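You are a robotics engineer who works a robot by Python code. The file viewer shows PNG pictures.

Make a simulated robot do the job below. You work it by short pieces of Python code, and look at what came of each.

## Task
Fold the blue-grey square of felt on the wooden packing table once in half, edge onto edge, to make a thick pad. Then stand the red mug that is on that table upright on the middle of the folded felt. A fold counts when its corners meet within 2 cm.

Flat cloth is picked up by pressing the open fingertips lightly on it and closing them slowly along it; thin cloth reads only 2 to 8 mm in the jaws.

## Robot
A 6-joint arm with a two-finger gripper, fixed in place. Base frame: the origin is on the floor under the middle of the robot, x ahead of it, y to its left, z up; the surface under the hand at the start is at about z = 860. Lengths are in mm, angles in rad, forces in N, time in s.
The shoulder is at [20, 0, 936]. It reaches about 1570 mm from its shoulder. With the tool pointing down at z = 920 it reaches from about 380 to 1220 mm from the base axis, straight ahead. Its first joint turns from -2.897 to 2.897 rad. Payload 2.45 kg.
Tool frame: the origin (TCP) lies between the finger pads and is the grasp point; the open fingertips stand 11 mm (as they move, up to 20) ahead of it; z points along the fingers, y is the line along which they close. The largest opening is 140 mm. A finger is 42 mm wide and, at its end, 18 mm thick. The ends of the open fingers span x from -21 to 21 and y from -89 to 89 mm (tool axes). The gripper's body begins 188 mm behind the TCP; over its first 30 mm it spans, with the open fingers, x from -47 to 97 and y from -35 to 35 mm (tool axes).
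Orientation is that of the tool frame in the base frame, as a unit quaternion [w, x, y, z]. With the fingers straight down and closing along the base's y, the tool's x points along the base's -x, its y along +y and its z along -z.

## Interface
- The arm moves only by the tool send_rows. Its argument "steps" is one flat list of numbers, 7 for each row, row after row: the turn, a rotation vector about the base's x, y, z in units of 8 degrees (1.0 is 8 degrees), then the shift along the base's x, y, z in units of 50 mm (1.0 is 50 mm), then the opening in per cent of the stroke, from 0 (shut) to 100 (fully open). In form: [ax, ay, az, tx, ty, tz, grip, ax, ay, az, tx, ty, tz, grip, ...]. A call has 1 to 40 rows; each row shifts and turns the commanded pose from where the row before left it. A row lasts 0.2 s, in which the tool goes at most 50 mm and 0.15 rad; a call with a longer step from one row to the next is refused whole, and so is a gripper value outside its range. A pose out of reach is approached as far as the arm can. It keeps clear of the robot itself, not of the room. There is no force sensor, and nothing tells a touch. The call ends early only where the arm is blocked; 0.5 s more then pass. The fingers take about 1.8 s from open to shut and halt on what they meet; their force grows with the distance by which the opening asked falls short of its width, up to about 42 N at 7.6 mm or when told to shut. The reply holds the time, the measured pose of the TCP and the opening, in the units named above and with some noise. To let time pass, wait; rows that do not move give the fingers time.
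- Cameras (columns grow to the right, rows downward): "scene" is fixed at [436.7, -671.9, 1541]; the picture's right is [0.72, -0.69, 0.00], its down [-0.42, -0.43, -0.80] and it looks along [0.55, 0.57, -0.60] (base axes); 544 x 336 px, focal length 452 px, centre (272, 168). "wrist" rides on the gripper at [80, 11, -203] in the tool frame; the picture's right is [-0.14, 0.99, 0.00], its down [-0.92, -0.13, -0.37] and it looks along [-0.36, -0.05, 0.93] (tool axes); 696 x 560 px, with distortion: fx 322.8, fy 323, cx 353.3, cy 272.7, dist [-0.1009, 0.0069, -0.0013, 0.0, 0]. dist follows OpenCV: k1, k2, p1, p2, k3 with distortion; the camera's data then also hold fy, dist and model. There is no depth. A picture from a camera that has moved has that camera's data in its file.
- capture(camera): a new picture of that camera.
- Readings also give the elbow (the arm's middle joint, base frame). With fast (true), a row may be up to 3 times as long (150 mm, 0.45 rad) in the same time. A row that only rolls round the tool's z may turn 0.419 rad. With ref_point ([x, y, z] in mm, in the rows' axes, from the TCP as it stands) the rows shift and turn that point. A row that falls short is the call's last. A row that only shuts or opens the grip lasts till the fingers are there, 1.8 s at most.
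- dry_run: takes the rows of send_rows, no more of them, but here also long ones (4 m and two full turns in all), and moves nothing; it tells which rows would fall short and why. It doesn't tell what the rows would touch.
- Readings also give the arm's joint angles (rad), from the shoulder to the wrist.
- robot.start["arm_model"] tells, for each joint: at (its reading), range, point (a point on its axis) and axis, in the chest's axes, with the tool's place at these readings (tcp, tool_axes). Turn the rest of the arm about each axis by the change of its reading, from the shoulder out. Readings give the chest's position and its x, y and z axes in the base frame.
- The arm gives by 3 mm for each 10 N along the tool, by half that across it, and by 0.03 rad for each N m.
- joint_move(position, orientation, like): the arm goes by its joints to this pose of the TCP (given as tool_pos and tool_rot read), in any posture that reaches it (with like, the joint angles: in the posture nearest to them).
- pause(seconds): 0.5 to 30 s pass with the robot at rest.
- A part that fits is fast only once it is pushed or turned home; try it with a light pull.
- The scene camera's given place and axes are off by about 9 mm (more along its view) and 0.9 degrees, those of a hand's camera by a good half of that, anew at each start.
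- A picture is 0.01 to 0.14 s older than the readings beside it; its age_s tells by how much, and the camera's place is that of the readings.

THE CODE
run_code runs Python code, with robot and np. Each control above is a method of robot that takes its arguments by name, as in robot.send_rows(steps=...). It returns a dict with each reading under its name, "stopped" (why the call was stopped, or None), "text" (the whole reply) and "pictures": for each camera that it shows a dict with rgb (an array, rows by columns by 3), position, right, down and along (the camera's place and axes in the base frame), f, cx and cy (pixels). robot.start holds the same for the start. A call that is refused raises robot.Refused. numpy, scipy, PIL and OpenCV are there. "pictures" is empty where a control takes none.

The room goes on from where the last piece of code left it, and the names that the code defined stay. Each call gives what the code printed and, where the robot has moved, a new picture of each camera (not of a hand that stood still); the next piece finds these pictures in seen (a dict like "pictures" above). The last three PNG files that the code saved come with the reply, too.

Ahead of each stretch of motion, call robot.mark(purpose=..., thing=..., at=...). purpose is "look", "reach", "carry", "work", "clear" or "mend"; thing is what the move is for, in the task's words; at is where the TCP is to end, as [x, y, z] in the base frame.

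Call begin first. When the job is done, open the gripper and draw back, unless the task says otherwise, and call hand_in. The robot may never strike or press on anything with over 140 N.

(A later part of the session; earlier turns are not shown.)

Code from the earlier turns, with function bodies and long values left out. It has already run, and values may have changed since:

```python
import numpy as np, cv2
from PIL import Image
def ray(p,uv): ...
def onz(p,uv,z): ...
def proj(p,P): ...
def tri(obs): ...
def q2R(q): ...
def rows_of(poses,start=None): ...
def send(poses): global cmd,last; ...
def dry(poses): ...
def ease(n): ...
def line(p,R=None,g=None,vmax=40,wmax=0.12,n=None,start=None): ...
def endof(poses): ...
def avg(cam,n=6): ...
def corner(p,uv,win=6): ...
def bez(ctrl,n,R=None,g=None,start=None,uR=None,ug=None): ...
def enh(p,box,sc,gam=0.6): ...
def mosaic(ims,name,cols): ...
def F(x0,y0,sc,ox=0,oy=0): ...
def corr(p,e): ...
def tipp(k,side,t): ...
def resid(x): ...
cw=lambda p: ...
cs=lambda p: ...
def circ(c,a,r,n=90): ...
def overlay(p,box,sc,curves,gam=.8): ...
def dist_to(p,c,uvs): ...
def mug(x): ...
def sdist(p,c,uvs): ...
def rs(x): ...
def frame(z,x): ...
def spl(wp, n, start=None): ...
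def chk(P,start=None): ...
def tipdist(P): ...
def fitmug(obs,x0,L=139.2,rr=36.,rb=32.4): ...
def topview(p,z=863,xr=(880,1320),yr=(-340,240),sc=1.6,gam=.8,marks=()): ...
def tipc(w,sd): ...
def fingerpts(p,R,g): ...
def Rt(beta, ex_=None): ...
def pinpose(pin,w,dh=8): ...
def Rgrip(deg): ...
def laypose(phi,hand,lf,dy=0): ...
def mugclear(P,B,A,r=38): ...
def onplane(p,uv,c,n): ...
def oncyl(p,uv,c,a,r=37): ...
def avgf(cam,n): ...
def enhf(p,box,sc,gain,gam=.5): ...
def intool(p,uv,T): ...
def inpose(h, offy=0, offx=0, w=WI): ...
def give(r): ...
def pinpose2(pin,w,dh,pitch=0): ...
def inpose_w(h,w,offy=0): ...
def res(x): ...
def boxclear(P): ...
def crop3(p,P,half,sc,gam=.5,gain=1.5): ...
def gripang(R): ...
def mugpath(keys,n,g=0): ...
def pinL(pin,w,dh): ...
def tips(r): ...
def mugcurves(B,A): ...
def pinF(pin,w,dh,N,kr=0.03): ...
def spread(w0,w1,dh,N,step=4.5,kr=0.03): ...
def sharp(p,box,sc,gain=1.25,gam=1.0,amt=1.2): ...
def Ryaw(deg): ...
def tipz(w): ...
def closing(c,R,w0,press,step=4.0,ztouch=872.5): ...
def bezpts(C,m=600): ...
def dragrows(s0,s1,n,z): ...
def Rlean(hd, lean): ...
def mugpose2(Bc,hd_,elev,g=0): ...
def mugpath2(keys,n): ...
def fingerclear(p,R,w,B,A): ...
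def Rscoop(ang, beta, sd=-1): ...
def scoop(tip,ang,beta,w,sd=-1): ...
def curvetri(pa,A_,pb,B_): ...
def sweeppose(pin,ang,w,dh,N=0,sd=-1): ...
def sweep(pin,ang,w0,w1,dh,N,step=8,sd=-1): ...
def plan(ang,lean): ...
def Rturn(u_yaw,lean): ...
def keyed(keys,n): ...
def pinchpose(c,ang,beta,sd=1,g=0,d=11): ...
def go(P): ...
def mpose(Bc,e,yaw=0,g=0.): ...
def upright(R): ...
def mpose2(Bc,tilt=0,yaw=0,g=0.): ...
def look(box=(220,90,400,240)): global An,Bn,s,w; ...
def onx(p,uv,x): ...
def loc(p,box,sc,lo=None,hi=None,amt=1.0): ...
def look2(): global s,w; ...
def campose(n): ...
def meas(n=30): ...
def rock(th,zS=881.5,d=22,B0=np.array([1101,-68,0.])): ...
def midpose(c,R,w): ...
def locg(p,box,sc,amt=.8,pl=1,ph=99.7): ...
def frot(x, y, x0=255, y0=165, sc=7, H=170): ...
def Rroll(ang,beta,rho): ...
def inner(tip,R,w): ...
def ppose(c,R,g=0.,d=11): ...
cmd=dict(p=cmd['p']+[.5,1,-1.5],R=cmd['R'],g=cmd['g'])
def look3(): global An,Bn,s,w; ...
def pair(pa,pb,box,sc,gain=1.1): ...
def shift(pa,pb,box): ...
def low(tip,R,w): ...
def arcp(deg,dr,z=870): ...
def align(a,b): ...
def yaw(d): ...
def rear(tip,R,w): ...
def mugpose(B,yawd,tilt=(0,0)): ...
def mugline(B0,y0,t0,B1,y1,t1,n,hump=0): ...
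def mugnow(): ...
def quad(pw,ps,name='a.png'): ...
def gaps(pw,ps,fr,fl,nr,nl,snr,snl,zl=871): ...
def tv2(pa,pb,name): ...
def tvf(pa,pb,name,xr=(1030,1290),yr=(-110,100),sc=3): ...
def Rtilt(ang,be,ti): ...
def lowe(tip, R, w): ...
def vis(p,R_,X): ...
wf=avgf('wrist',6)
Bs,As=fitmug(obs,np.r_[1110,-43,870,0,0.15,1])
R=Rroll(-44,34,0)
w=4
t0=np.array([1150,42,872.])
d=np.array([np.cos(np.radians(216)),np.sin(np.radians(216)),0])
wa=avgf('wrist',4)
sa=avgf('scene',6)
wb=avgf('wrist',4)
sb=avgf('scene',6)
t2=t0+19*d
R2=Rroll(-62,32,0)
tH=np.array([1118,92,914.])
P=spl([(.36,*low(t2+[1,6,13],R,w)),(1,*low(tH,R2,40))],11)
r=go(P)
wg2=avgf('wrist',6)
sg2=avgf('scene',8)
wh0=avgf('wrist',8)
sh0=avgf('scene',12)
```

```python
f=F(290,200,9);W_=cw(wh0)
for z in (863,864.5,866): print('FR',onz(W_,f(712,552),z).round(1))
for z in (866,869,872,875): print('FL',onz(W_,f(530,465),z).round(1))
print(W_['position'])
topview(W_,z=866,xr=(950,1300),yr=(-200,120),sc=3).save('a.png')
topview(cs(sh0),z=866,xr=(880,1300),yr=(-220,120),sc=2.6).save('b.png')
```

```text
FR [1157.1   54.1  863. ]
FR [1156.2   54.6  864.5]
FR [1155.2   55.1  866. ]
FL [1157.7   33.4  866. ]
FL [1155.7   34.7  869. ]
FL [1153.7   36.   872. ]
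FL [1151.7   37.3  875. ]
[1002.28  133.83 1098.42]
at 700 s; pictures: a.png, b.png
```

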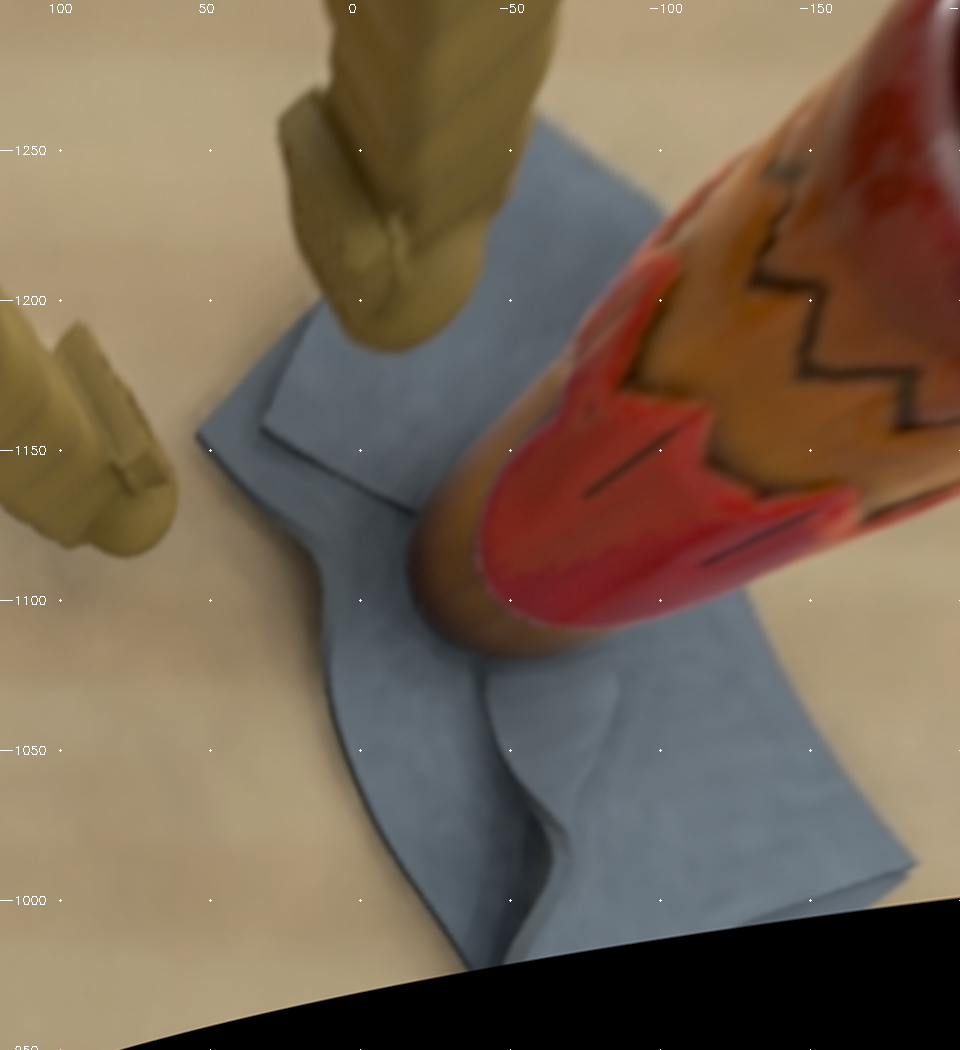

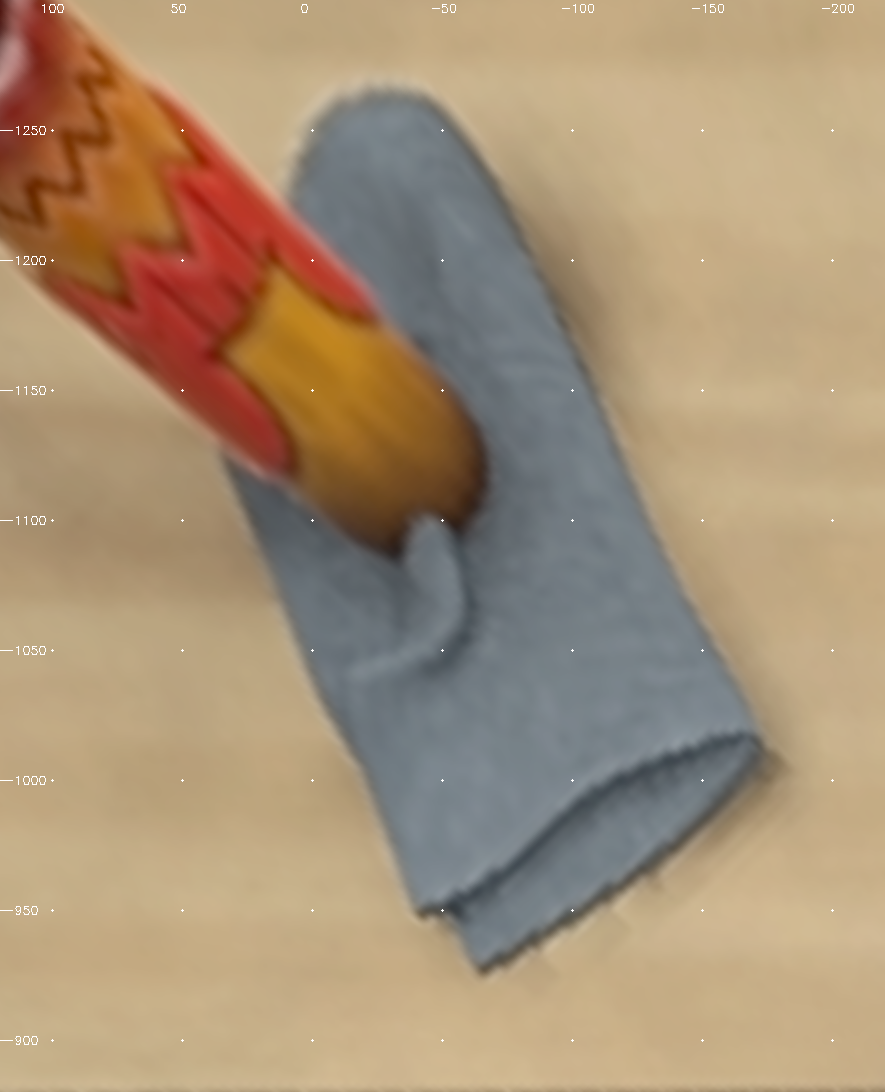

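```python
R1=Rroll(-88,28,0);R2=Rroll(-88,8,0)
A0=np.array([1155.5,69.5,876.5])
pA=low(A0,R1,24)
P=spl([(0.62,*low(A0+[-2,3,12],R1,24)),(1,*pA)],9);chk(P)
print(robot.dry_run(steps=rows_of(P)[0])['text'][:300])
for tip,R,w in [((1156.3,51,871),R1,24),((1156.3,51,871),R2,5),((1155,64,871),R2,5)]:
    p,R_,g=low(tip,R,w);print(p.round(1),(p+R.apply(tipc(w,-1))).round(1),fingerclear(p,R,w,Bs,As))
Q=P+spl([(1,*low((1156.3,51,872),R1,24))],5,start=dict(p=pA[0],R=pA[1],g=pA[2]))
e=Q[-1];Q+=spl([(1,*low((1156.3,51,872),R2,5))],8,start=dict(p=e[0],R=e[1],g=e[2]))
print(robot.dry_run(steps=rows_of(Q)[0])['text'][:300])
print(last.keys(),last.get('joints'))
```

```text
rows 9 max mm 10.6 max rad 0.121
every row is in reach
[1156.8   36.7  891. ] [1157.7   12.2  891.7] [(np.float64(15.2), 28), (np.float64(53.0), 13)]
[1156.7   40.1  883.4] [1157.2   26.3  874.5] [(np.float64(24.6), 96), (np.float64(51.8), 47)]
[1155.4   53.1  883.4] [1155.9   39.3  874.5] [(np.float64(35.6), 98), (np.float64(63.5), 49)]
every row is in reach
dict_keys(['stopped', 'text', 't', 'tool_pos', 'tool_rot', 'width', 'joint angles', 'elbow', "joints allow a turn about the tool's z of", 'chest position', 'chest axes', 'pictures']) None
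at 700 s; pictures: scene, wrist
```

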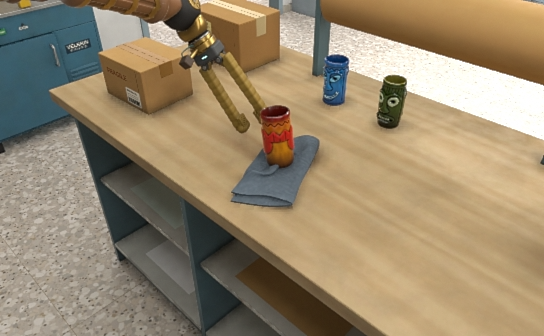

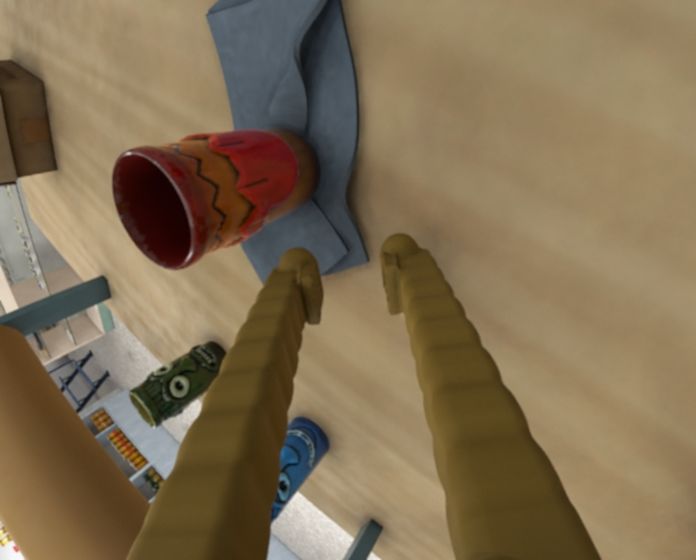

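```python
robot.mark(purpose='reach',thing='far corner of the felt',at=[float(x) for x in pA[0]])
r=go(P);print(r['stopped'],r['width'],[t.round(1) for t in tips(r)],(np.array(r['tool_pos'])-cmd['p']).round(1),r['joint angles'])
wh1=avgf('wrist',6)
loc(wh1,(290,200,410,320),8).save('c.png')
```

```text
t 702.1 pos [1157.3, 57.1, 896.6] cmd [1156.     55.25  896.54] rot err deg [-0.02 -0.09  0.5 ] w 24.4 stopped None
None 24.4 [array([1156.7,   71.5,  876.5]), array([1158.4,   32.4,  897.3])] [1.3 1.9 0.1] [-0.182, 0.979, 0.0, 0.876, -0.494, 1.384, 0.255]
at 702 s; pictures: scene, wrist, c.png
```

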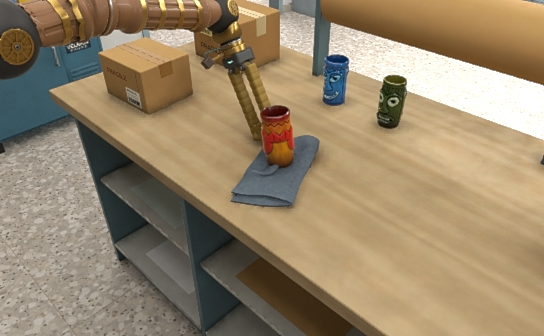

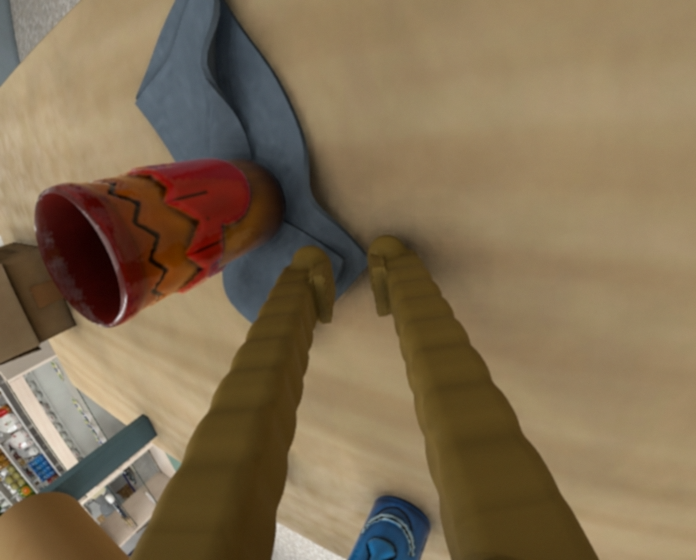

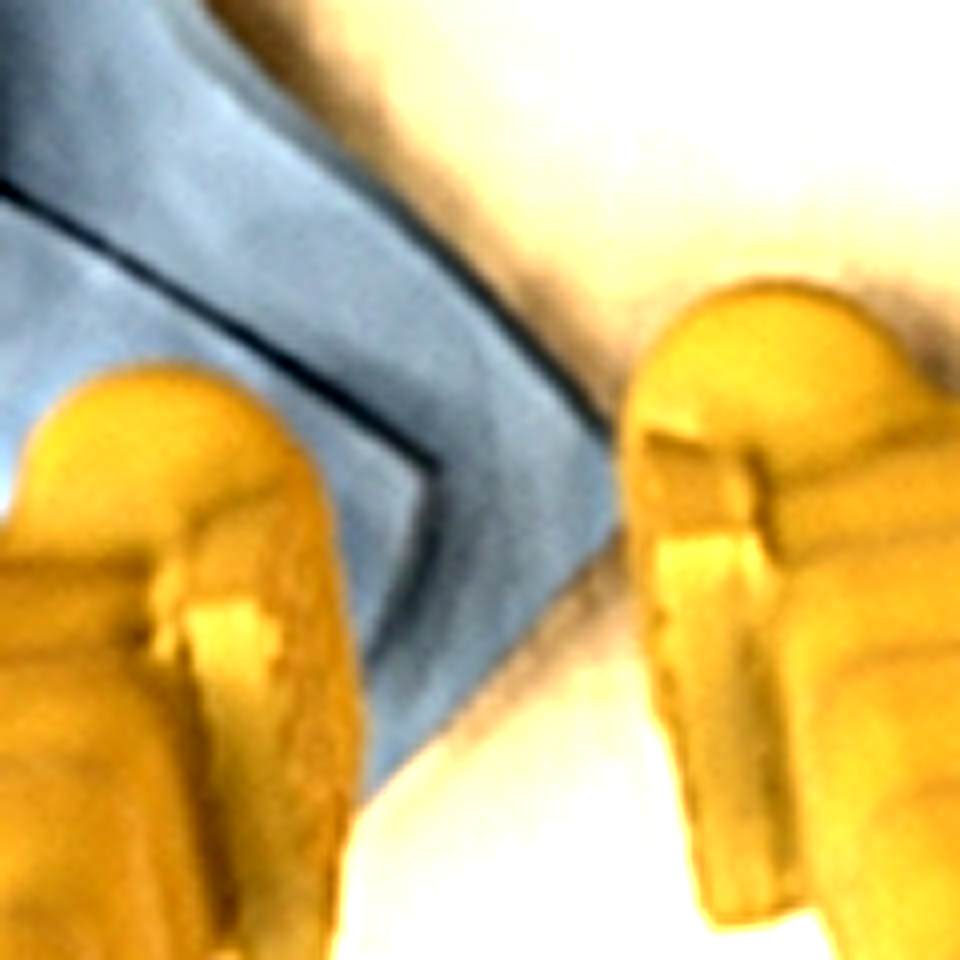

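```python
f=F(290,200,8);print('FL',tri([(cw(wh1),f(437,468)),(cw(wh0),F(290,200,9)(530,465))]))
e=low((1155.5,50,871.7),R1,24)
robot.mark(purpose='work',thing='far corner of the felt',at=[float(x) for x in e[0]])
P=spl([(1,*low((1155.3,65,871.7),R1,24))],4)
r=go(P);print([t.round(1) for t in tips(r)])
ez_=tips(r)[0][2]-871.7
zc=871.7-max(-1,min(1.2,(tips(r)[0][2]-870.7)))
print('zc',zc)
P=spl([(.25,*low((1155.3,62.5,zc),R1,24)),(1,*low((1155.5,50,zc),R1,24))],8)
r=go(P);print([t.round(1) for t in tips(r)])
wh2=avgf('wrist',6)
loc(wh2,(290,200,410,320),8).save('c.png')
sharp(wh2,(200,100,440,340),4).save('b.png')
```

```text
FL (array([1156.62,   34.09,  867.76]), [np.float64(0.11255893439366416), np.float64(0.11255893439347615)])
t 703.2 pos [1156.5, 49.7, 891.4] cmd [1155.8    50.75  891.74] rot err deg [-0.02 -0.09  0.5 ] w 24.4 stopped None
[array([1155.9,   64.1,  871.3]), array([1157.6,   25. ,  892.1])]
zc 871.1392971848961
t 704.9 pos [1157.5, 36.3, 890.3] cmd [1156.     35.75  891.18] rot err deg [-0.02 -0.09  0.5 ] w 24.4 stopped None
[array([1156.9,   50.7,  870.2]), array([1158.6,   11.6,  891. ])]
at 705 s; pictures: scene, wrist, c.png, b.png
```

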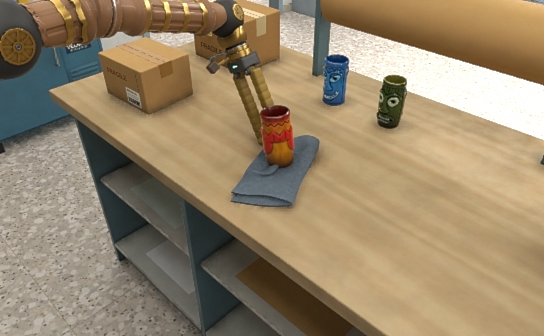

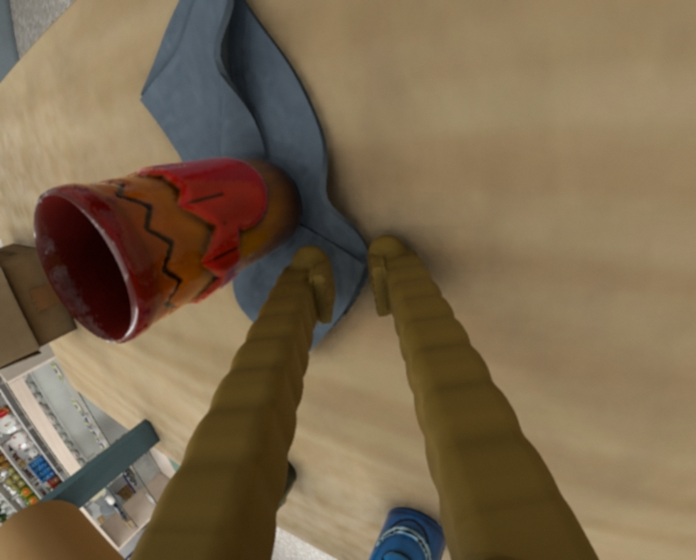

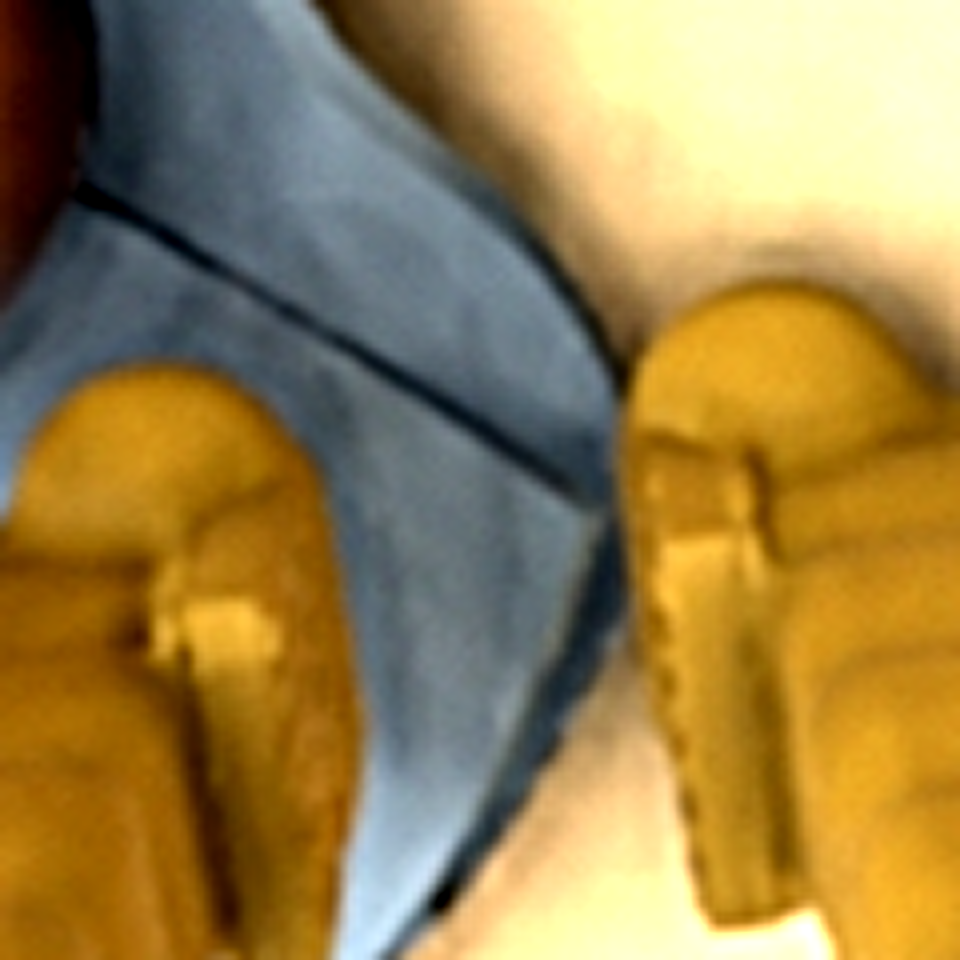

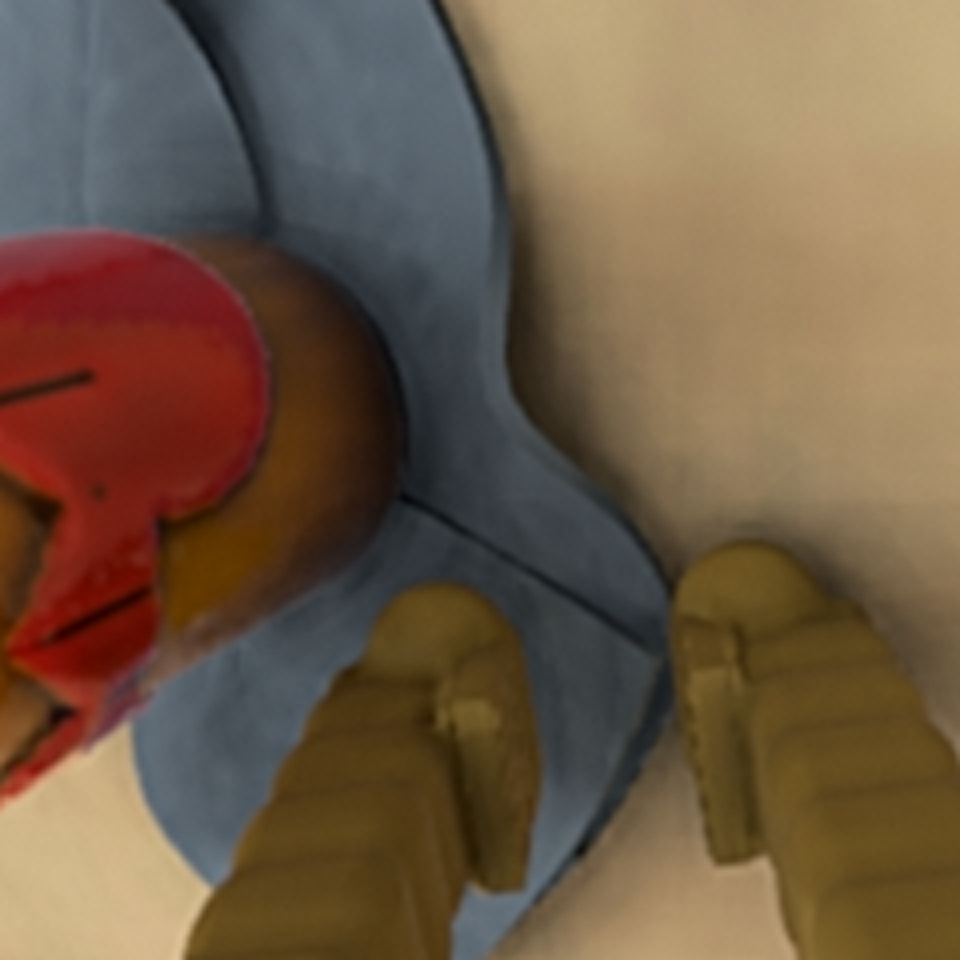

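```python
W2=cw(wh2)
for z in (868,872,876,880,884): print(onz(W2,f(595,512),z).round(1), onz(W2,f(440,905),z).round(1), onz(W2,f(540,250),z).round(1))
print(W2['position'].round(1))
sh2=avgf('scene',10)
pair(sh0,sh2,(240,110,330,200),7).save('a.png')
print(shift(sh0,sh2,(275,112,295,140)))
```

```text
[1155.3   34.2  868. ] [1199.5   12.7  868. ] [1131.2   31.1  868. ]
[1153.6   36.3  872. ] [1196.8   15.2  872. ] [1130.    33.3  872. ]
[1151.9   38.4  876. ] [1194.2   17.8  876. ] [1128.8   35.5  876. ]
[1150.1   40.5  880. ] [1191.5   20.3  880. ] [1127.5   37.6  880. ]
[1148.4   42.6  884. ] [1188.9   22.9  884. ] [1126.3   39.8  884. ]
[1072.8  134.8 1059.5]
(array([-0.01,  0.01], dtype=float32), 0.9992712903737097)
at 705 s; pictures: a.png
```

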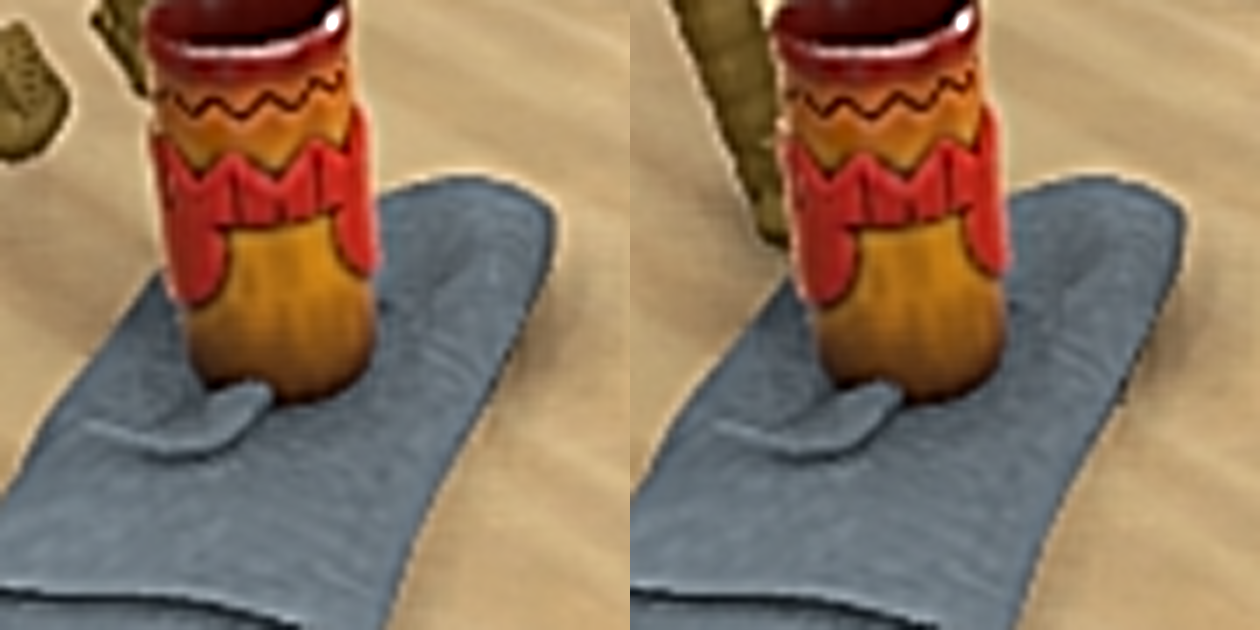

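```python
tvf(wh1,wh2,'a.png',xr=(1060,1260),yr=(-50,90),sc=4.5)
```

```text
at 705 s; pictures: a.png
```

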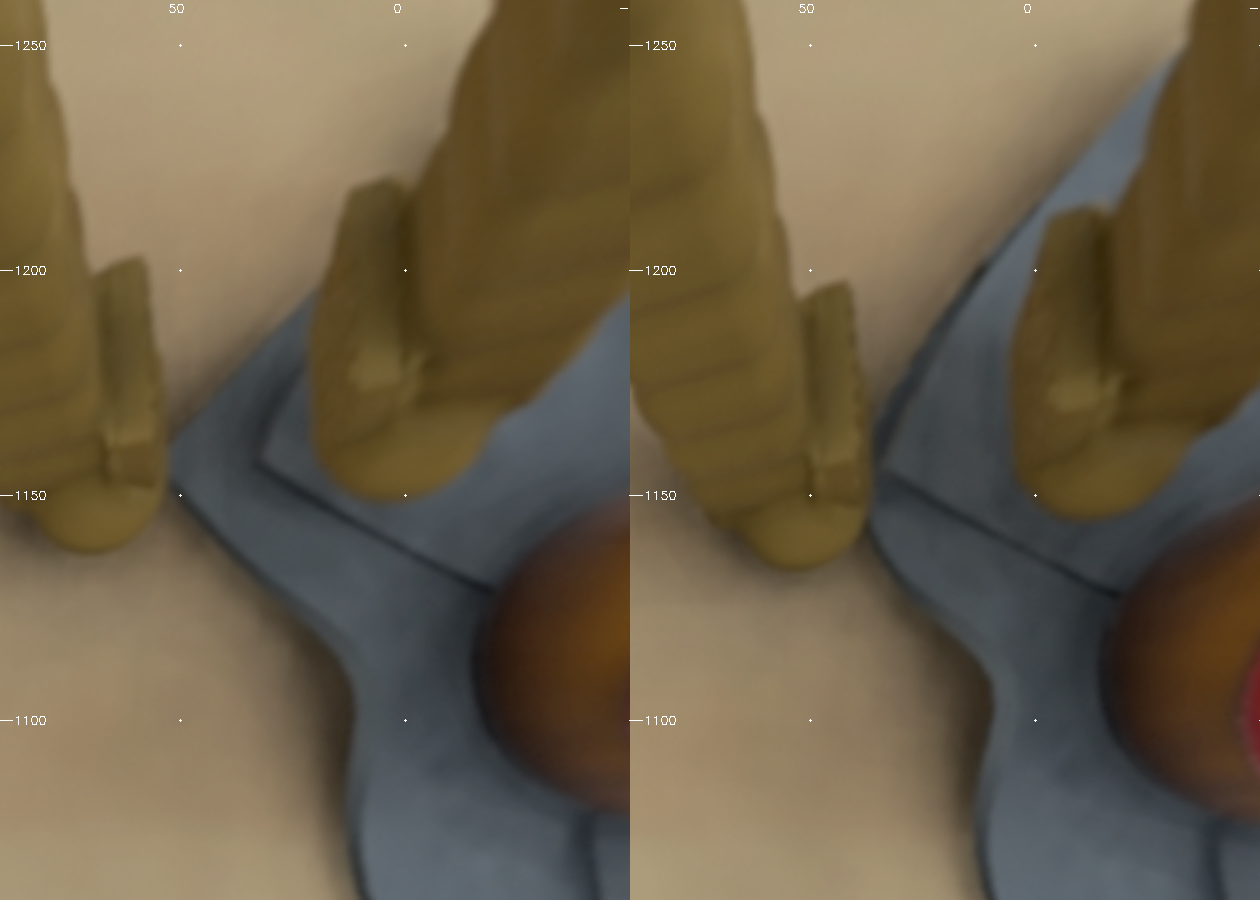

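```python
R2=Rroll(-88,10,0)
e=low((1155.5,49.3,871.3),R2,4)
robot.mark(purpose='work',thing='far corner of the felt',at=[float(x) for x in e[0]])
# keep the lower fingertip in place, closing a little ahead of the roll
P=[]
n=12
for i in range(1,n+1):
    s=i/n;sm=lambda u:(lambda v:v*v*(3-2*v))(min(1,max(0,u)))
    be=28-18*sm((s-.15)/.85);wn=24-20*sm((s-.1)/.7);wc=24-20*sm(s/.7)
    p,R_,g=low((1155.5,50-.7*s,871.14+.16*s),Rroll(-88,be,0),wn);P.append((p,R_,wc/1.4))
chk(P)
r=go(P);print([t.round(1) for t in tips(r)],[ (cmd['p']+cmd['R'].apply(tipc(4,s))).round(1) for s in (1,-1)])
wh3=avgf('wrist',6)
loc(wh3,(290,200,410,320),8).save('c.png')
tvf(wh2,wh3,'a.png',xr=(1060,1260),yr=(-50,90),sc=4.5)
```

```text
rows 12 max mm 1.5 max rad 0.046
t 708.1 pos [1156.3, 38.4, 883.9] cmd [1155.85   39.35  883.96] rot err deg [-0.32 -0.26  0.32] w 4.0 stopped None
[array([1156. ,   48.3,  871.2]), array([1156.9,   24.7,  875.5])] [array([1155.5,   49.3,  871.3]), array([1156.3,   25.7,  875.5])]
at 708 s; pictures: scene, wrist, c.png, a.png
```

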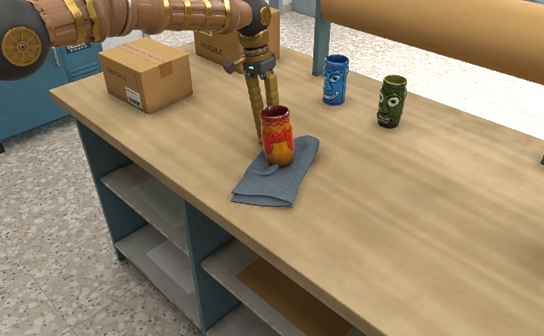

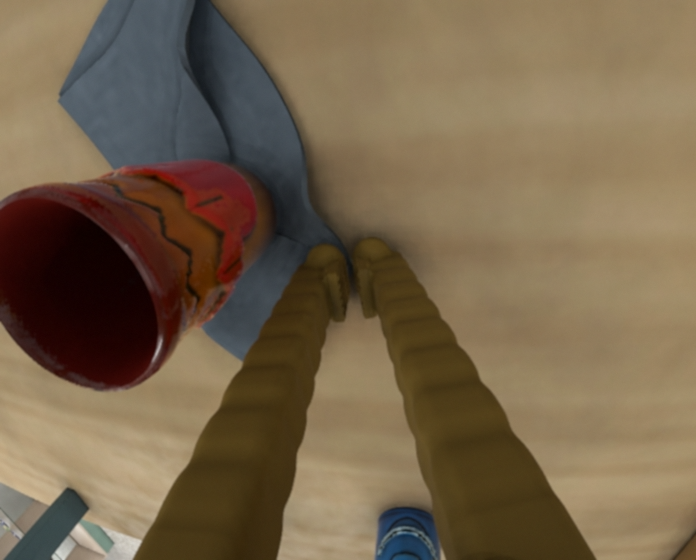

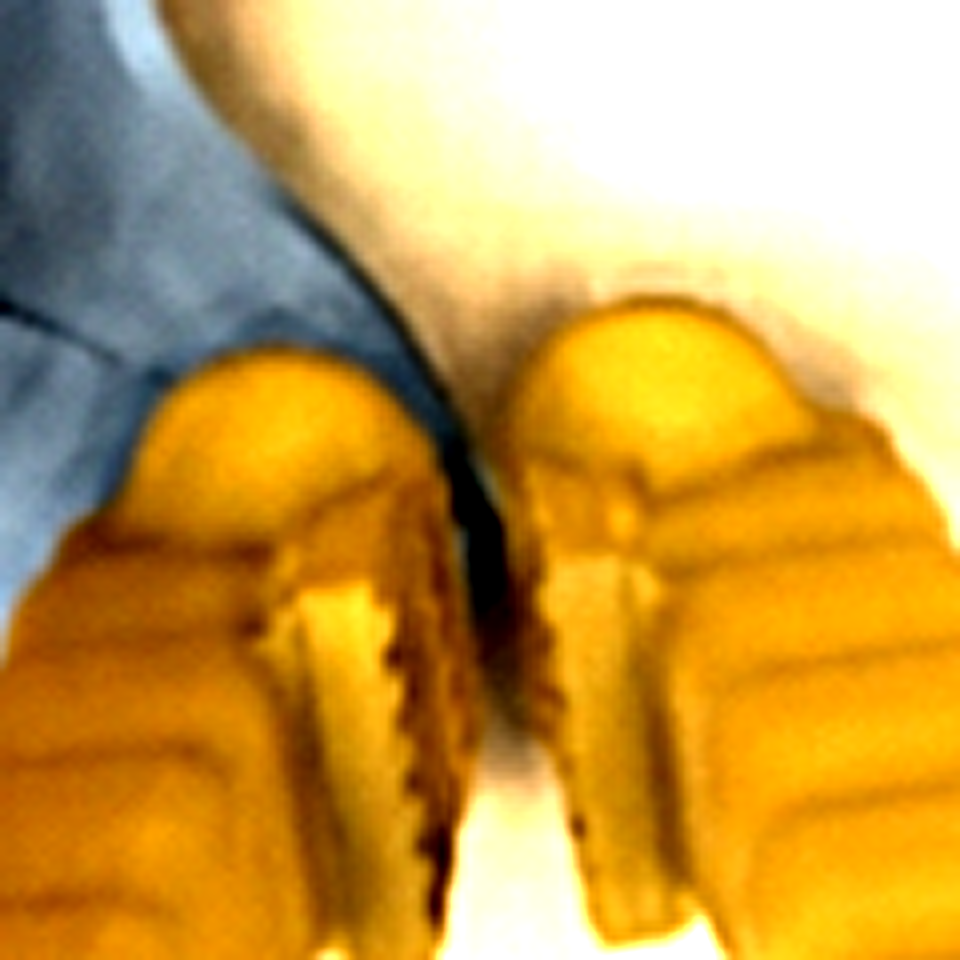

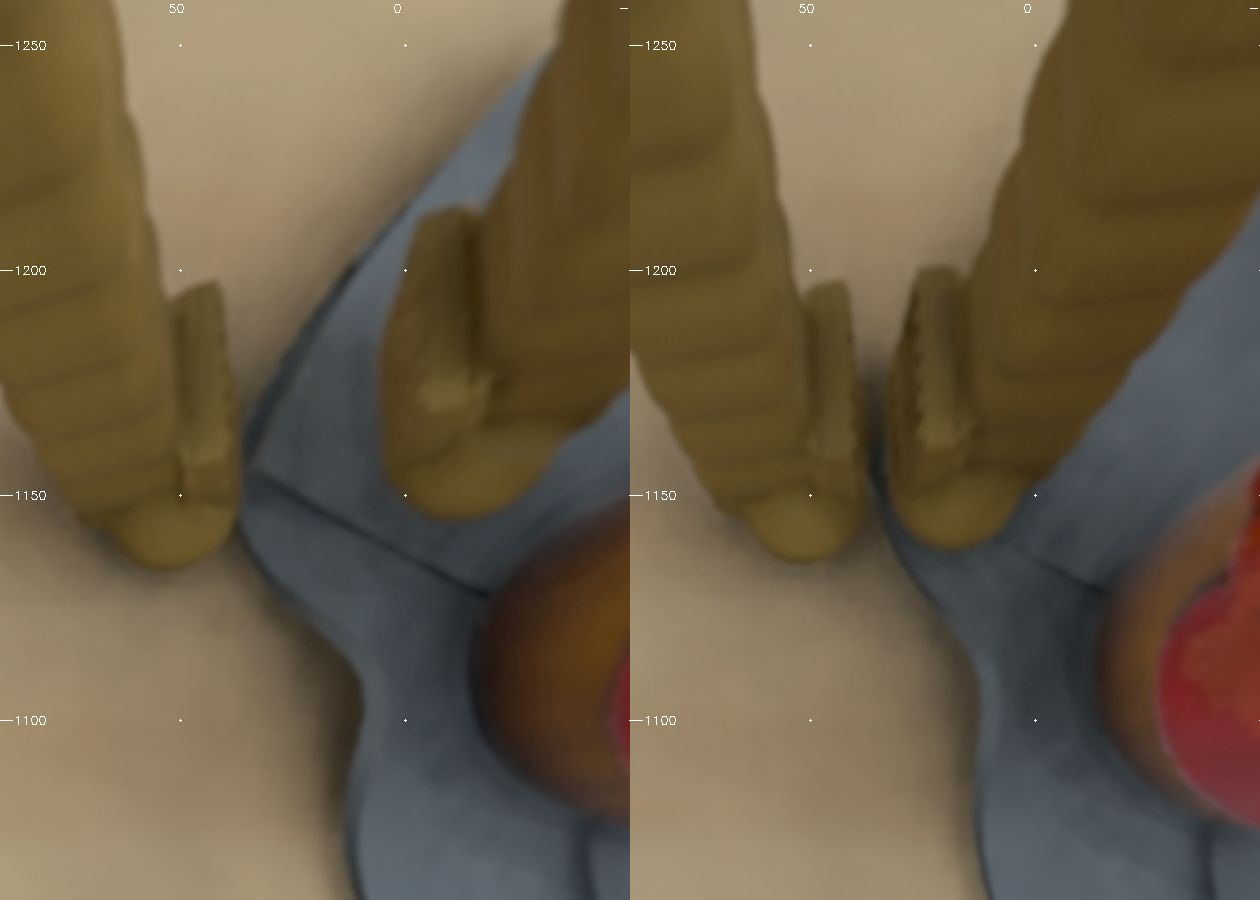

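```python
R3=Rroll(-88,8,0)
e=low((1155.2,61.3,871.3),R3,4)
robot.mark(purpose='work',thing='far corner of the felt',at=[float(x) for x in e[0]])
P=spl([(.25,*low((1155.5,49.8,871.3),R3,4)),(1,*e)],10);chk(P)
r=go(P);print([t.round(1) for t in tips(r)],[ (cmd['p']+cmd['R'].apply(tipc(4,s))).round(1) for s in (1,-1)])
wh4=avgf('wrist',6);sh4=avgf('scene',8)
loc(wh4,(290,200,410,320),8).save('c.png')
tvf(wh3,wh4,'a.png',xr=(1060,1260),yr=(-50,90),sc=4.5)
print(shift(sh0,sh4,(275,112,295,140)))
```

```text
rows 10 max mm 2.3 max rad 0.019
t 710.2 pos [1155.3, 49.6, 885.2] cmd [1155.56   50.92  883.6 ] rot err deg [-0.37 -0.32  0.09] w 5.0 stopped None
[array([1155. ,   60.4,  872.7]), array([1155.9,   35.7,  876.4])] [array([1155.2,   61.3,  871.3]), array([1156. ,   37.5,  874.6])]
(array([-1.21, -0.71], dtype=float32), 0.9733517340324047)
at 710 s; pictures: scene, wrist, c.png, a.png
```

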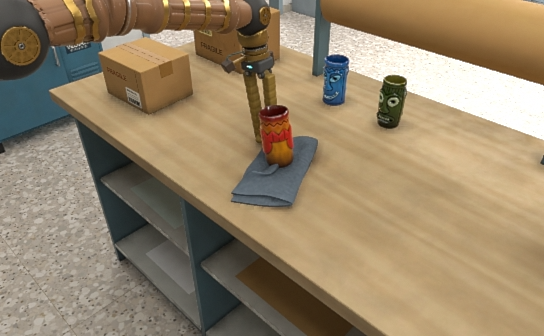

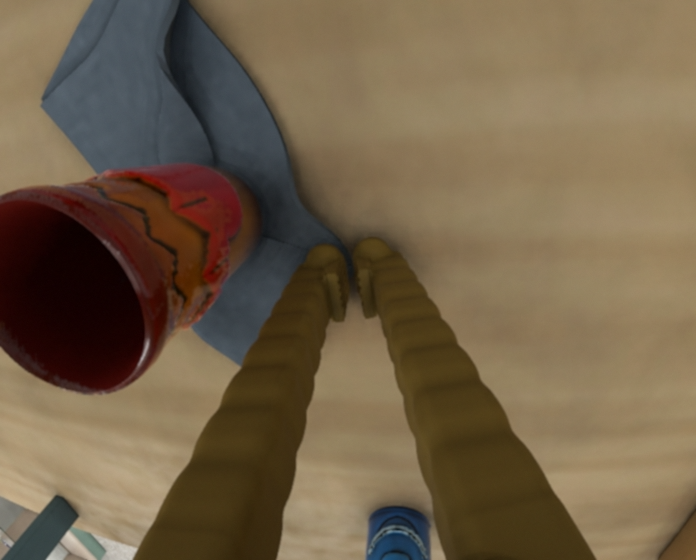

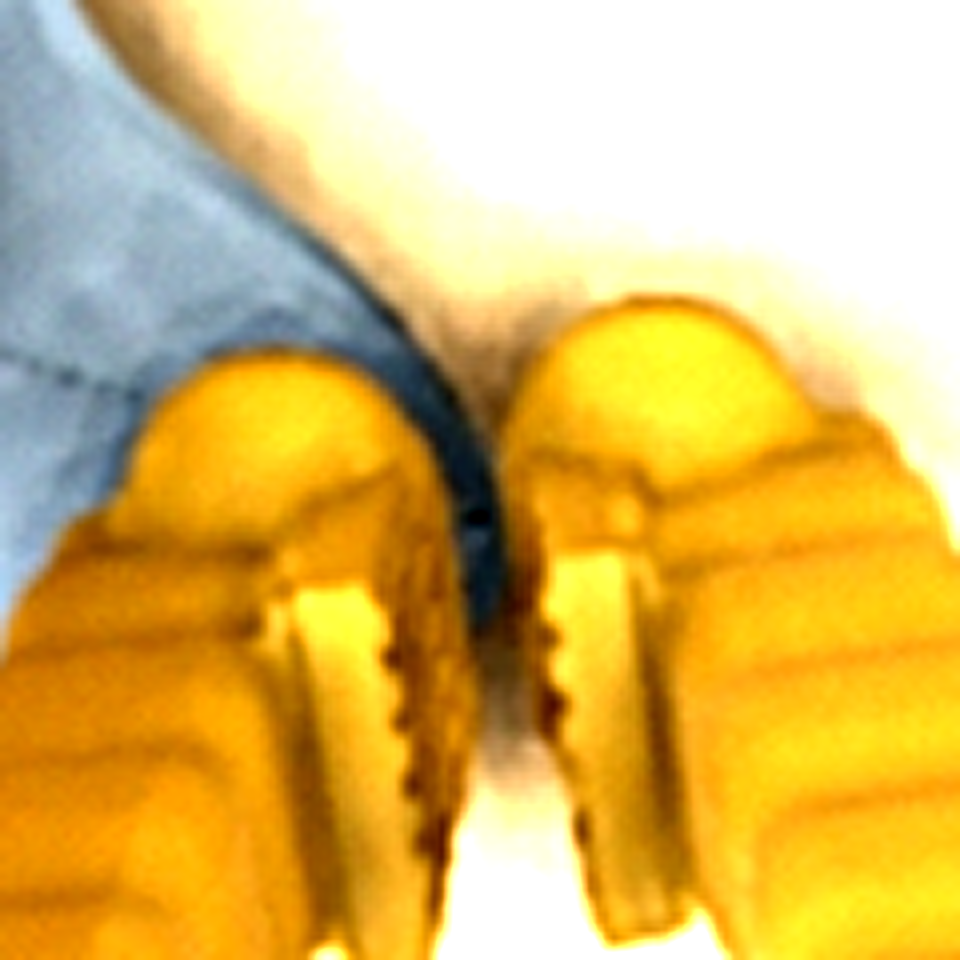

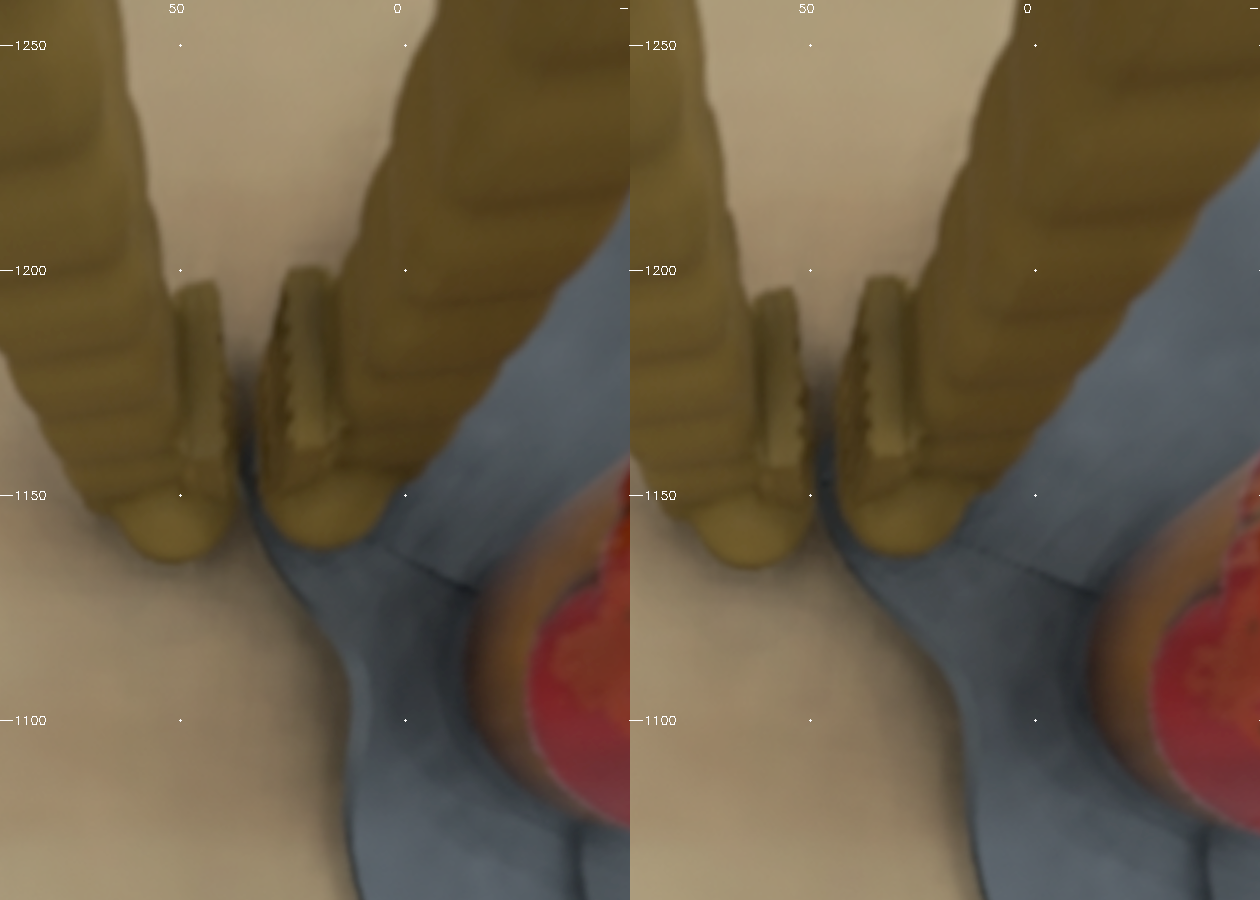

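```python
e=low((1152,80,893),Rroll(-80,24,0),34)
robot.mark(purpose='clear',thing='far corner of the felt',at=[float(x) for x in e[0]])
P=spl([(.35,*low((1155.2,61.8,879),R3,6)),(1,*e)],10);chk(P)
r=go(P);print([t.round(1) for t in tips(r)])
robot.pause(seconds=1.5)
wh5=avgf('wrist',8);sh5=avgf('scene',8)
loc(wh5,(290,200,410,320),8).save('c.png')
tvf(wh1,wh5,'a.png',xr=(1060,1260),yr=(-50,90),sc=4.5)
print(shift(sh0,sh5,(275,112,295,140)))
```

```text
rows 10 max mm 5.1 max rad 0.071
t 713.2 pos [1158.4, 59.7, 912.7] cmd [1155.51   60.09  913.97] rot err deg [ 0.   -0.01  0.44] w 36.7 stopped None
[array([1154.5,   80.8,  891.2]), array([1163.9,   29.9,  914.3])]
(array([-1.71, -0.61], dtype=float32), 0.9485641584947402)
at 715 s; pictures: scene, wrist, c.png, a.png
```

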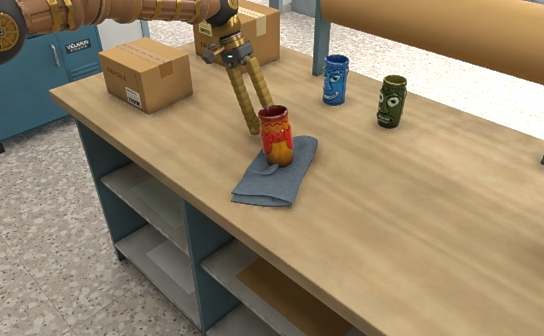

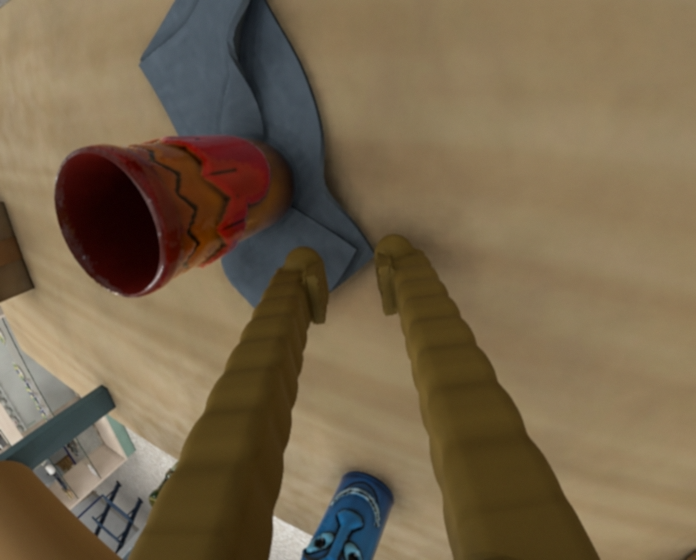

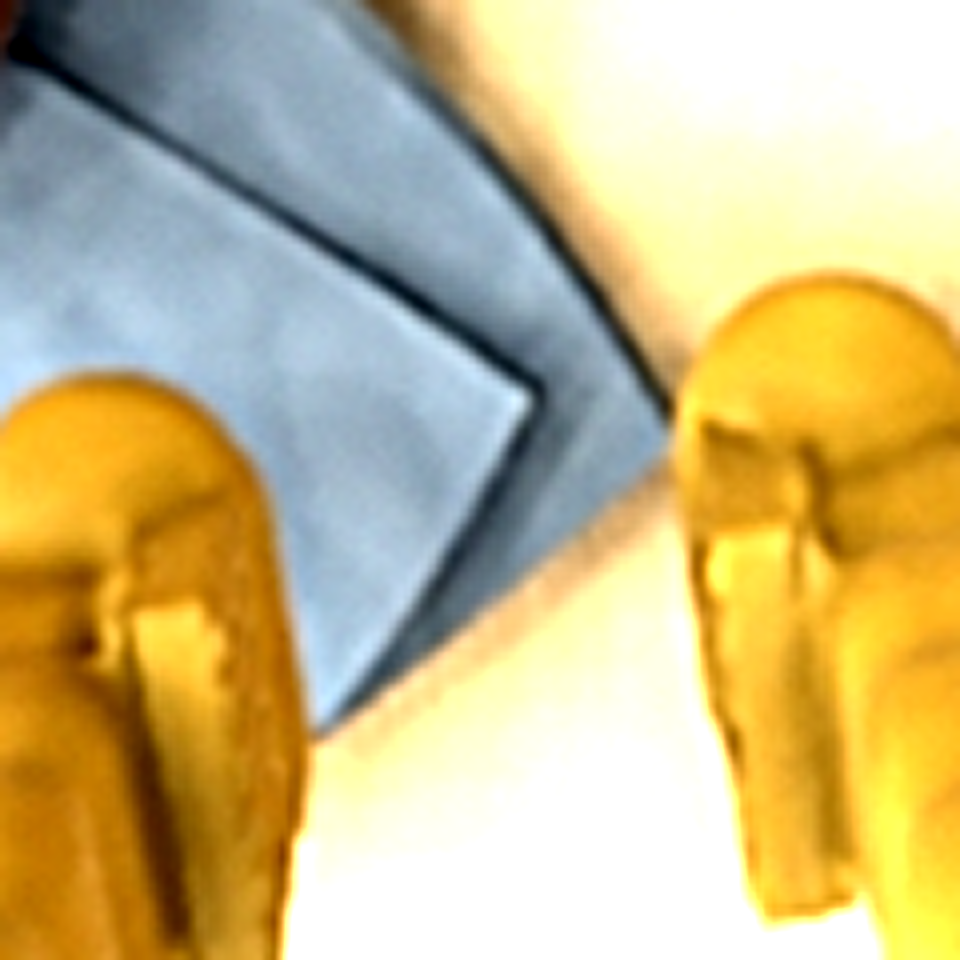

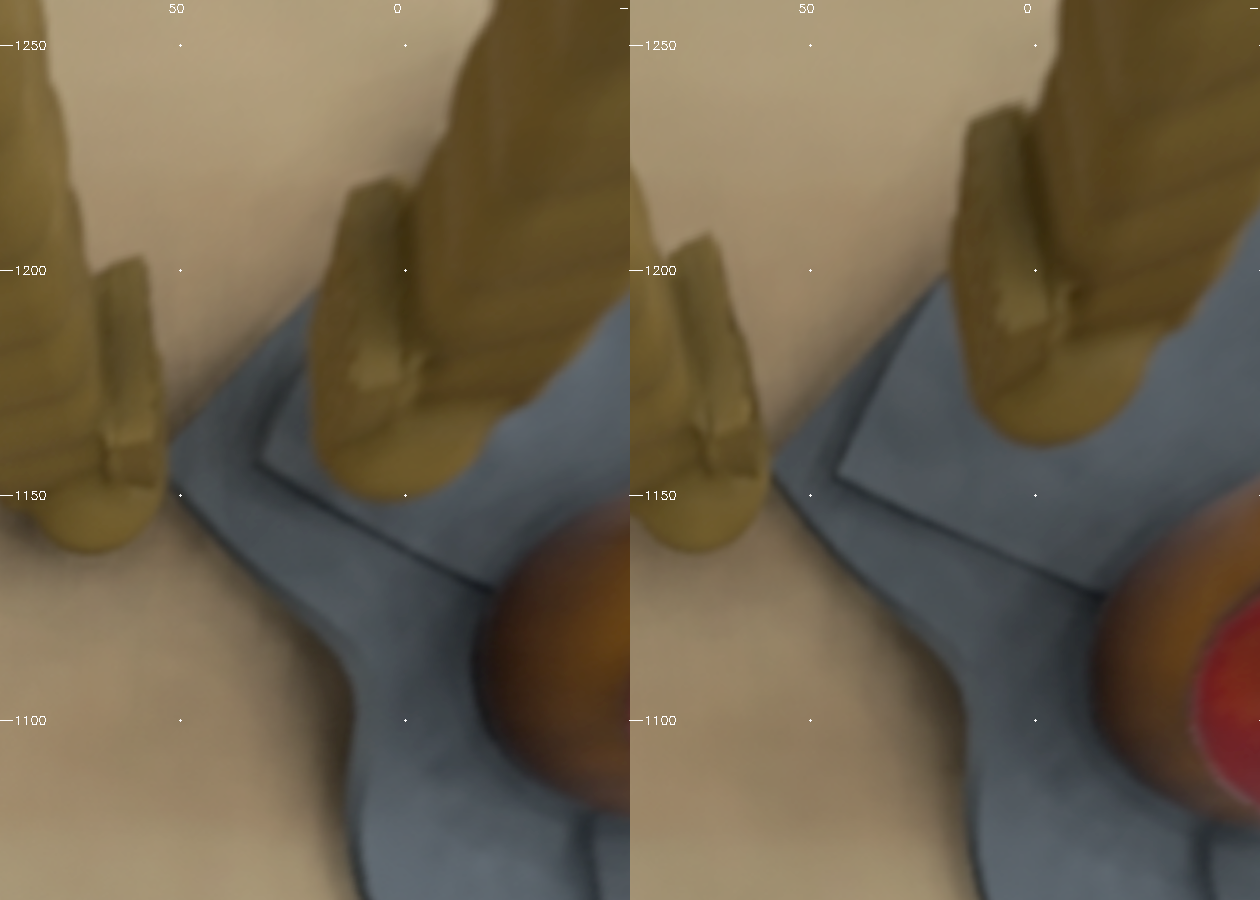

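```python
W5=cw(wh5)
for z in (864.5,): print('FR',onz(W5,f(690,440),z).round(1))
for z in (868,870,872): print('FL',onz(W5,f(540,392),z).round(1))
pair(sh0,sh5,(220,95,330,215),6).save('a.png')
```

```text
FR [1157.3   59.8  864.5]
FL [1153.7   45.2  868. ]
FL [1152.9   46.   870. ]
FL [1152.1   46.8  872. ]
at 715 s; pictures: a.png
```

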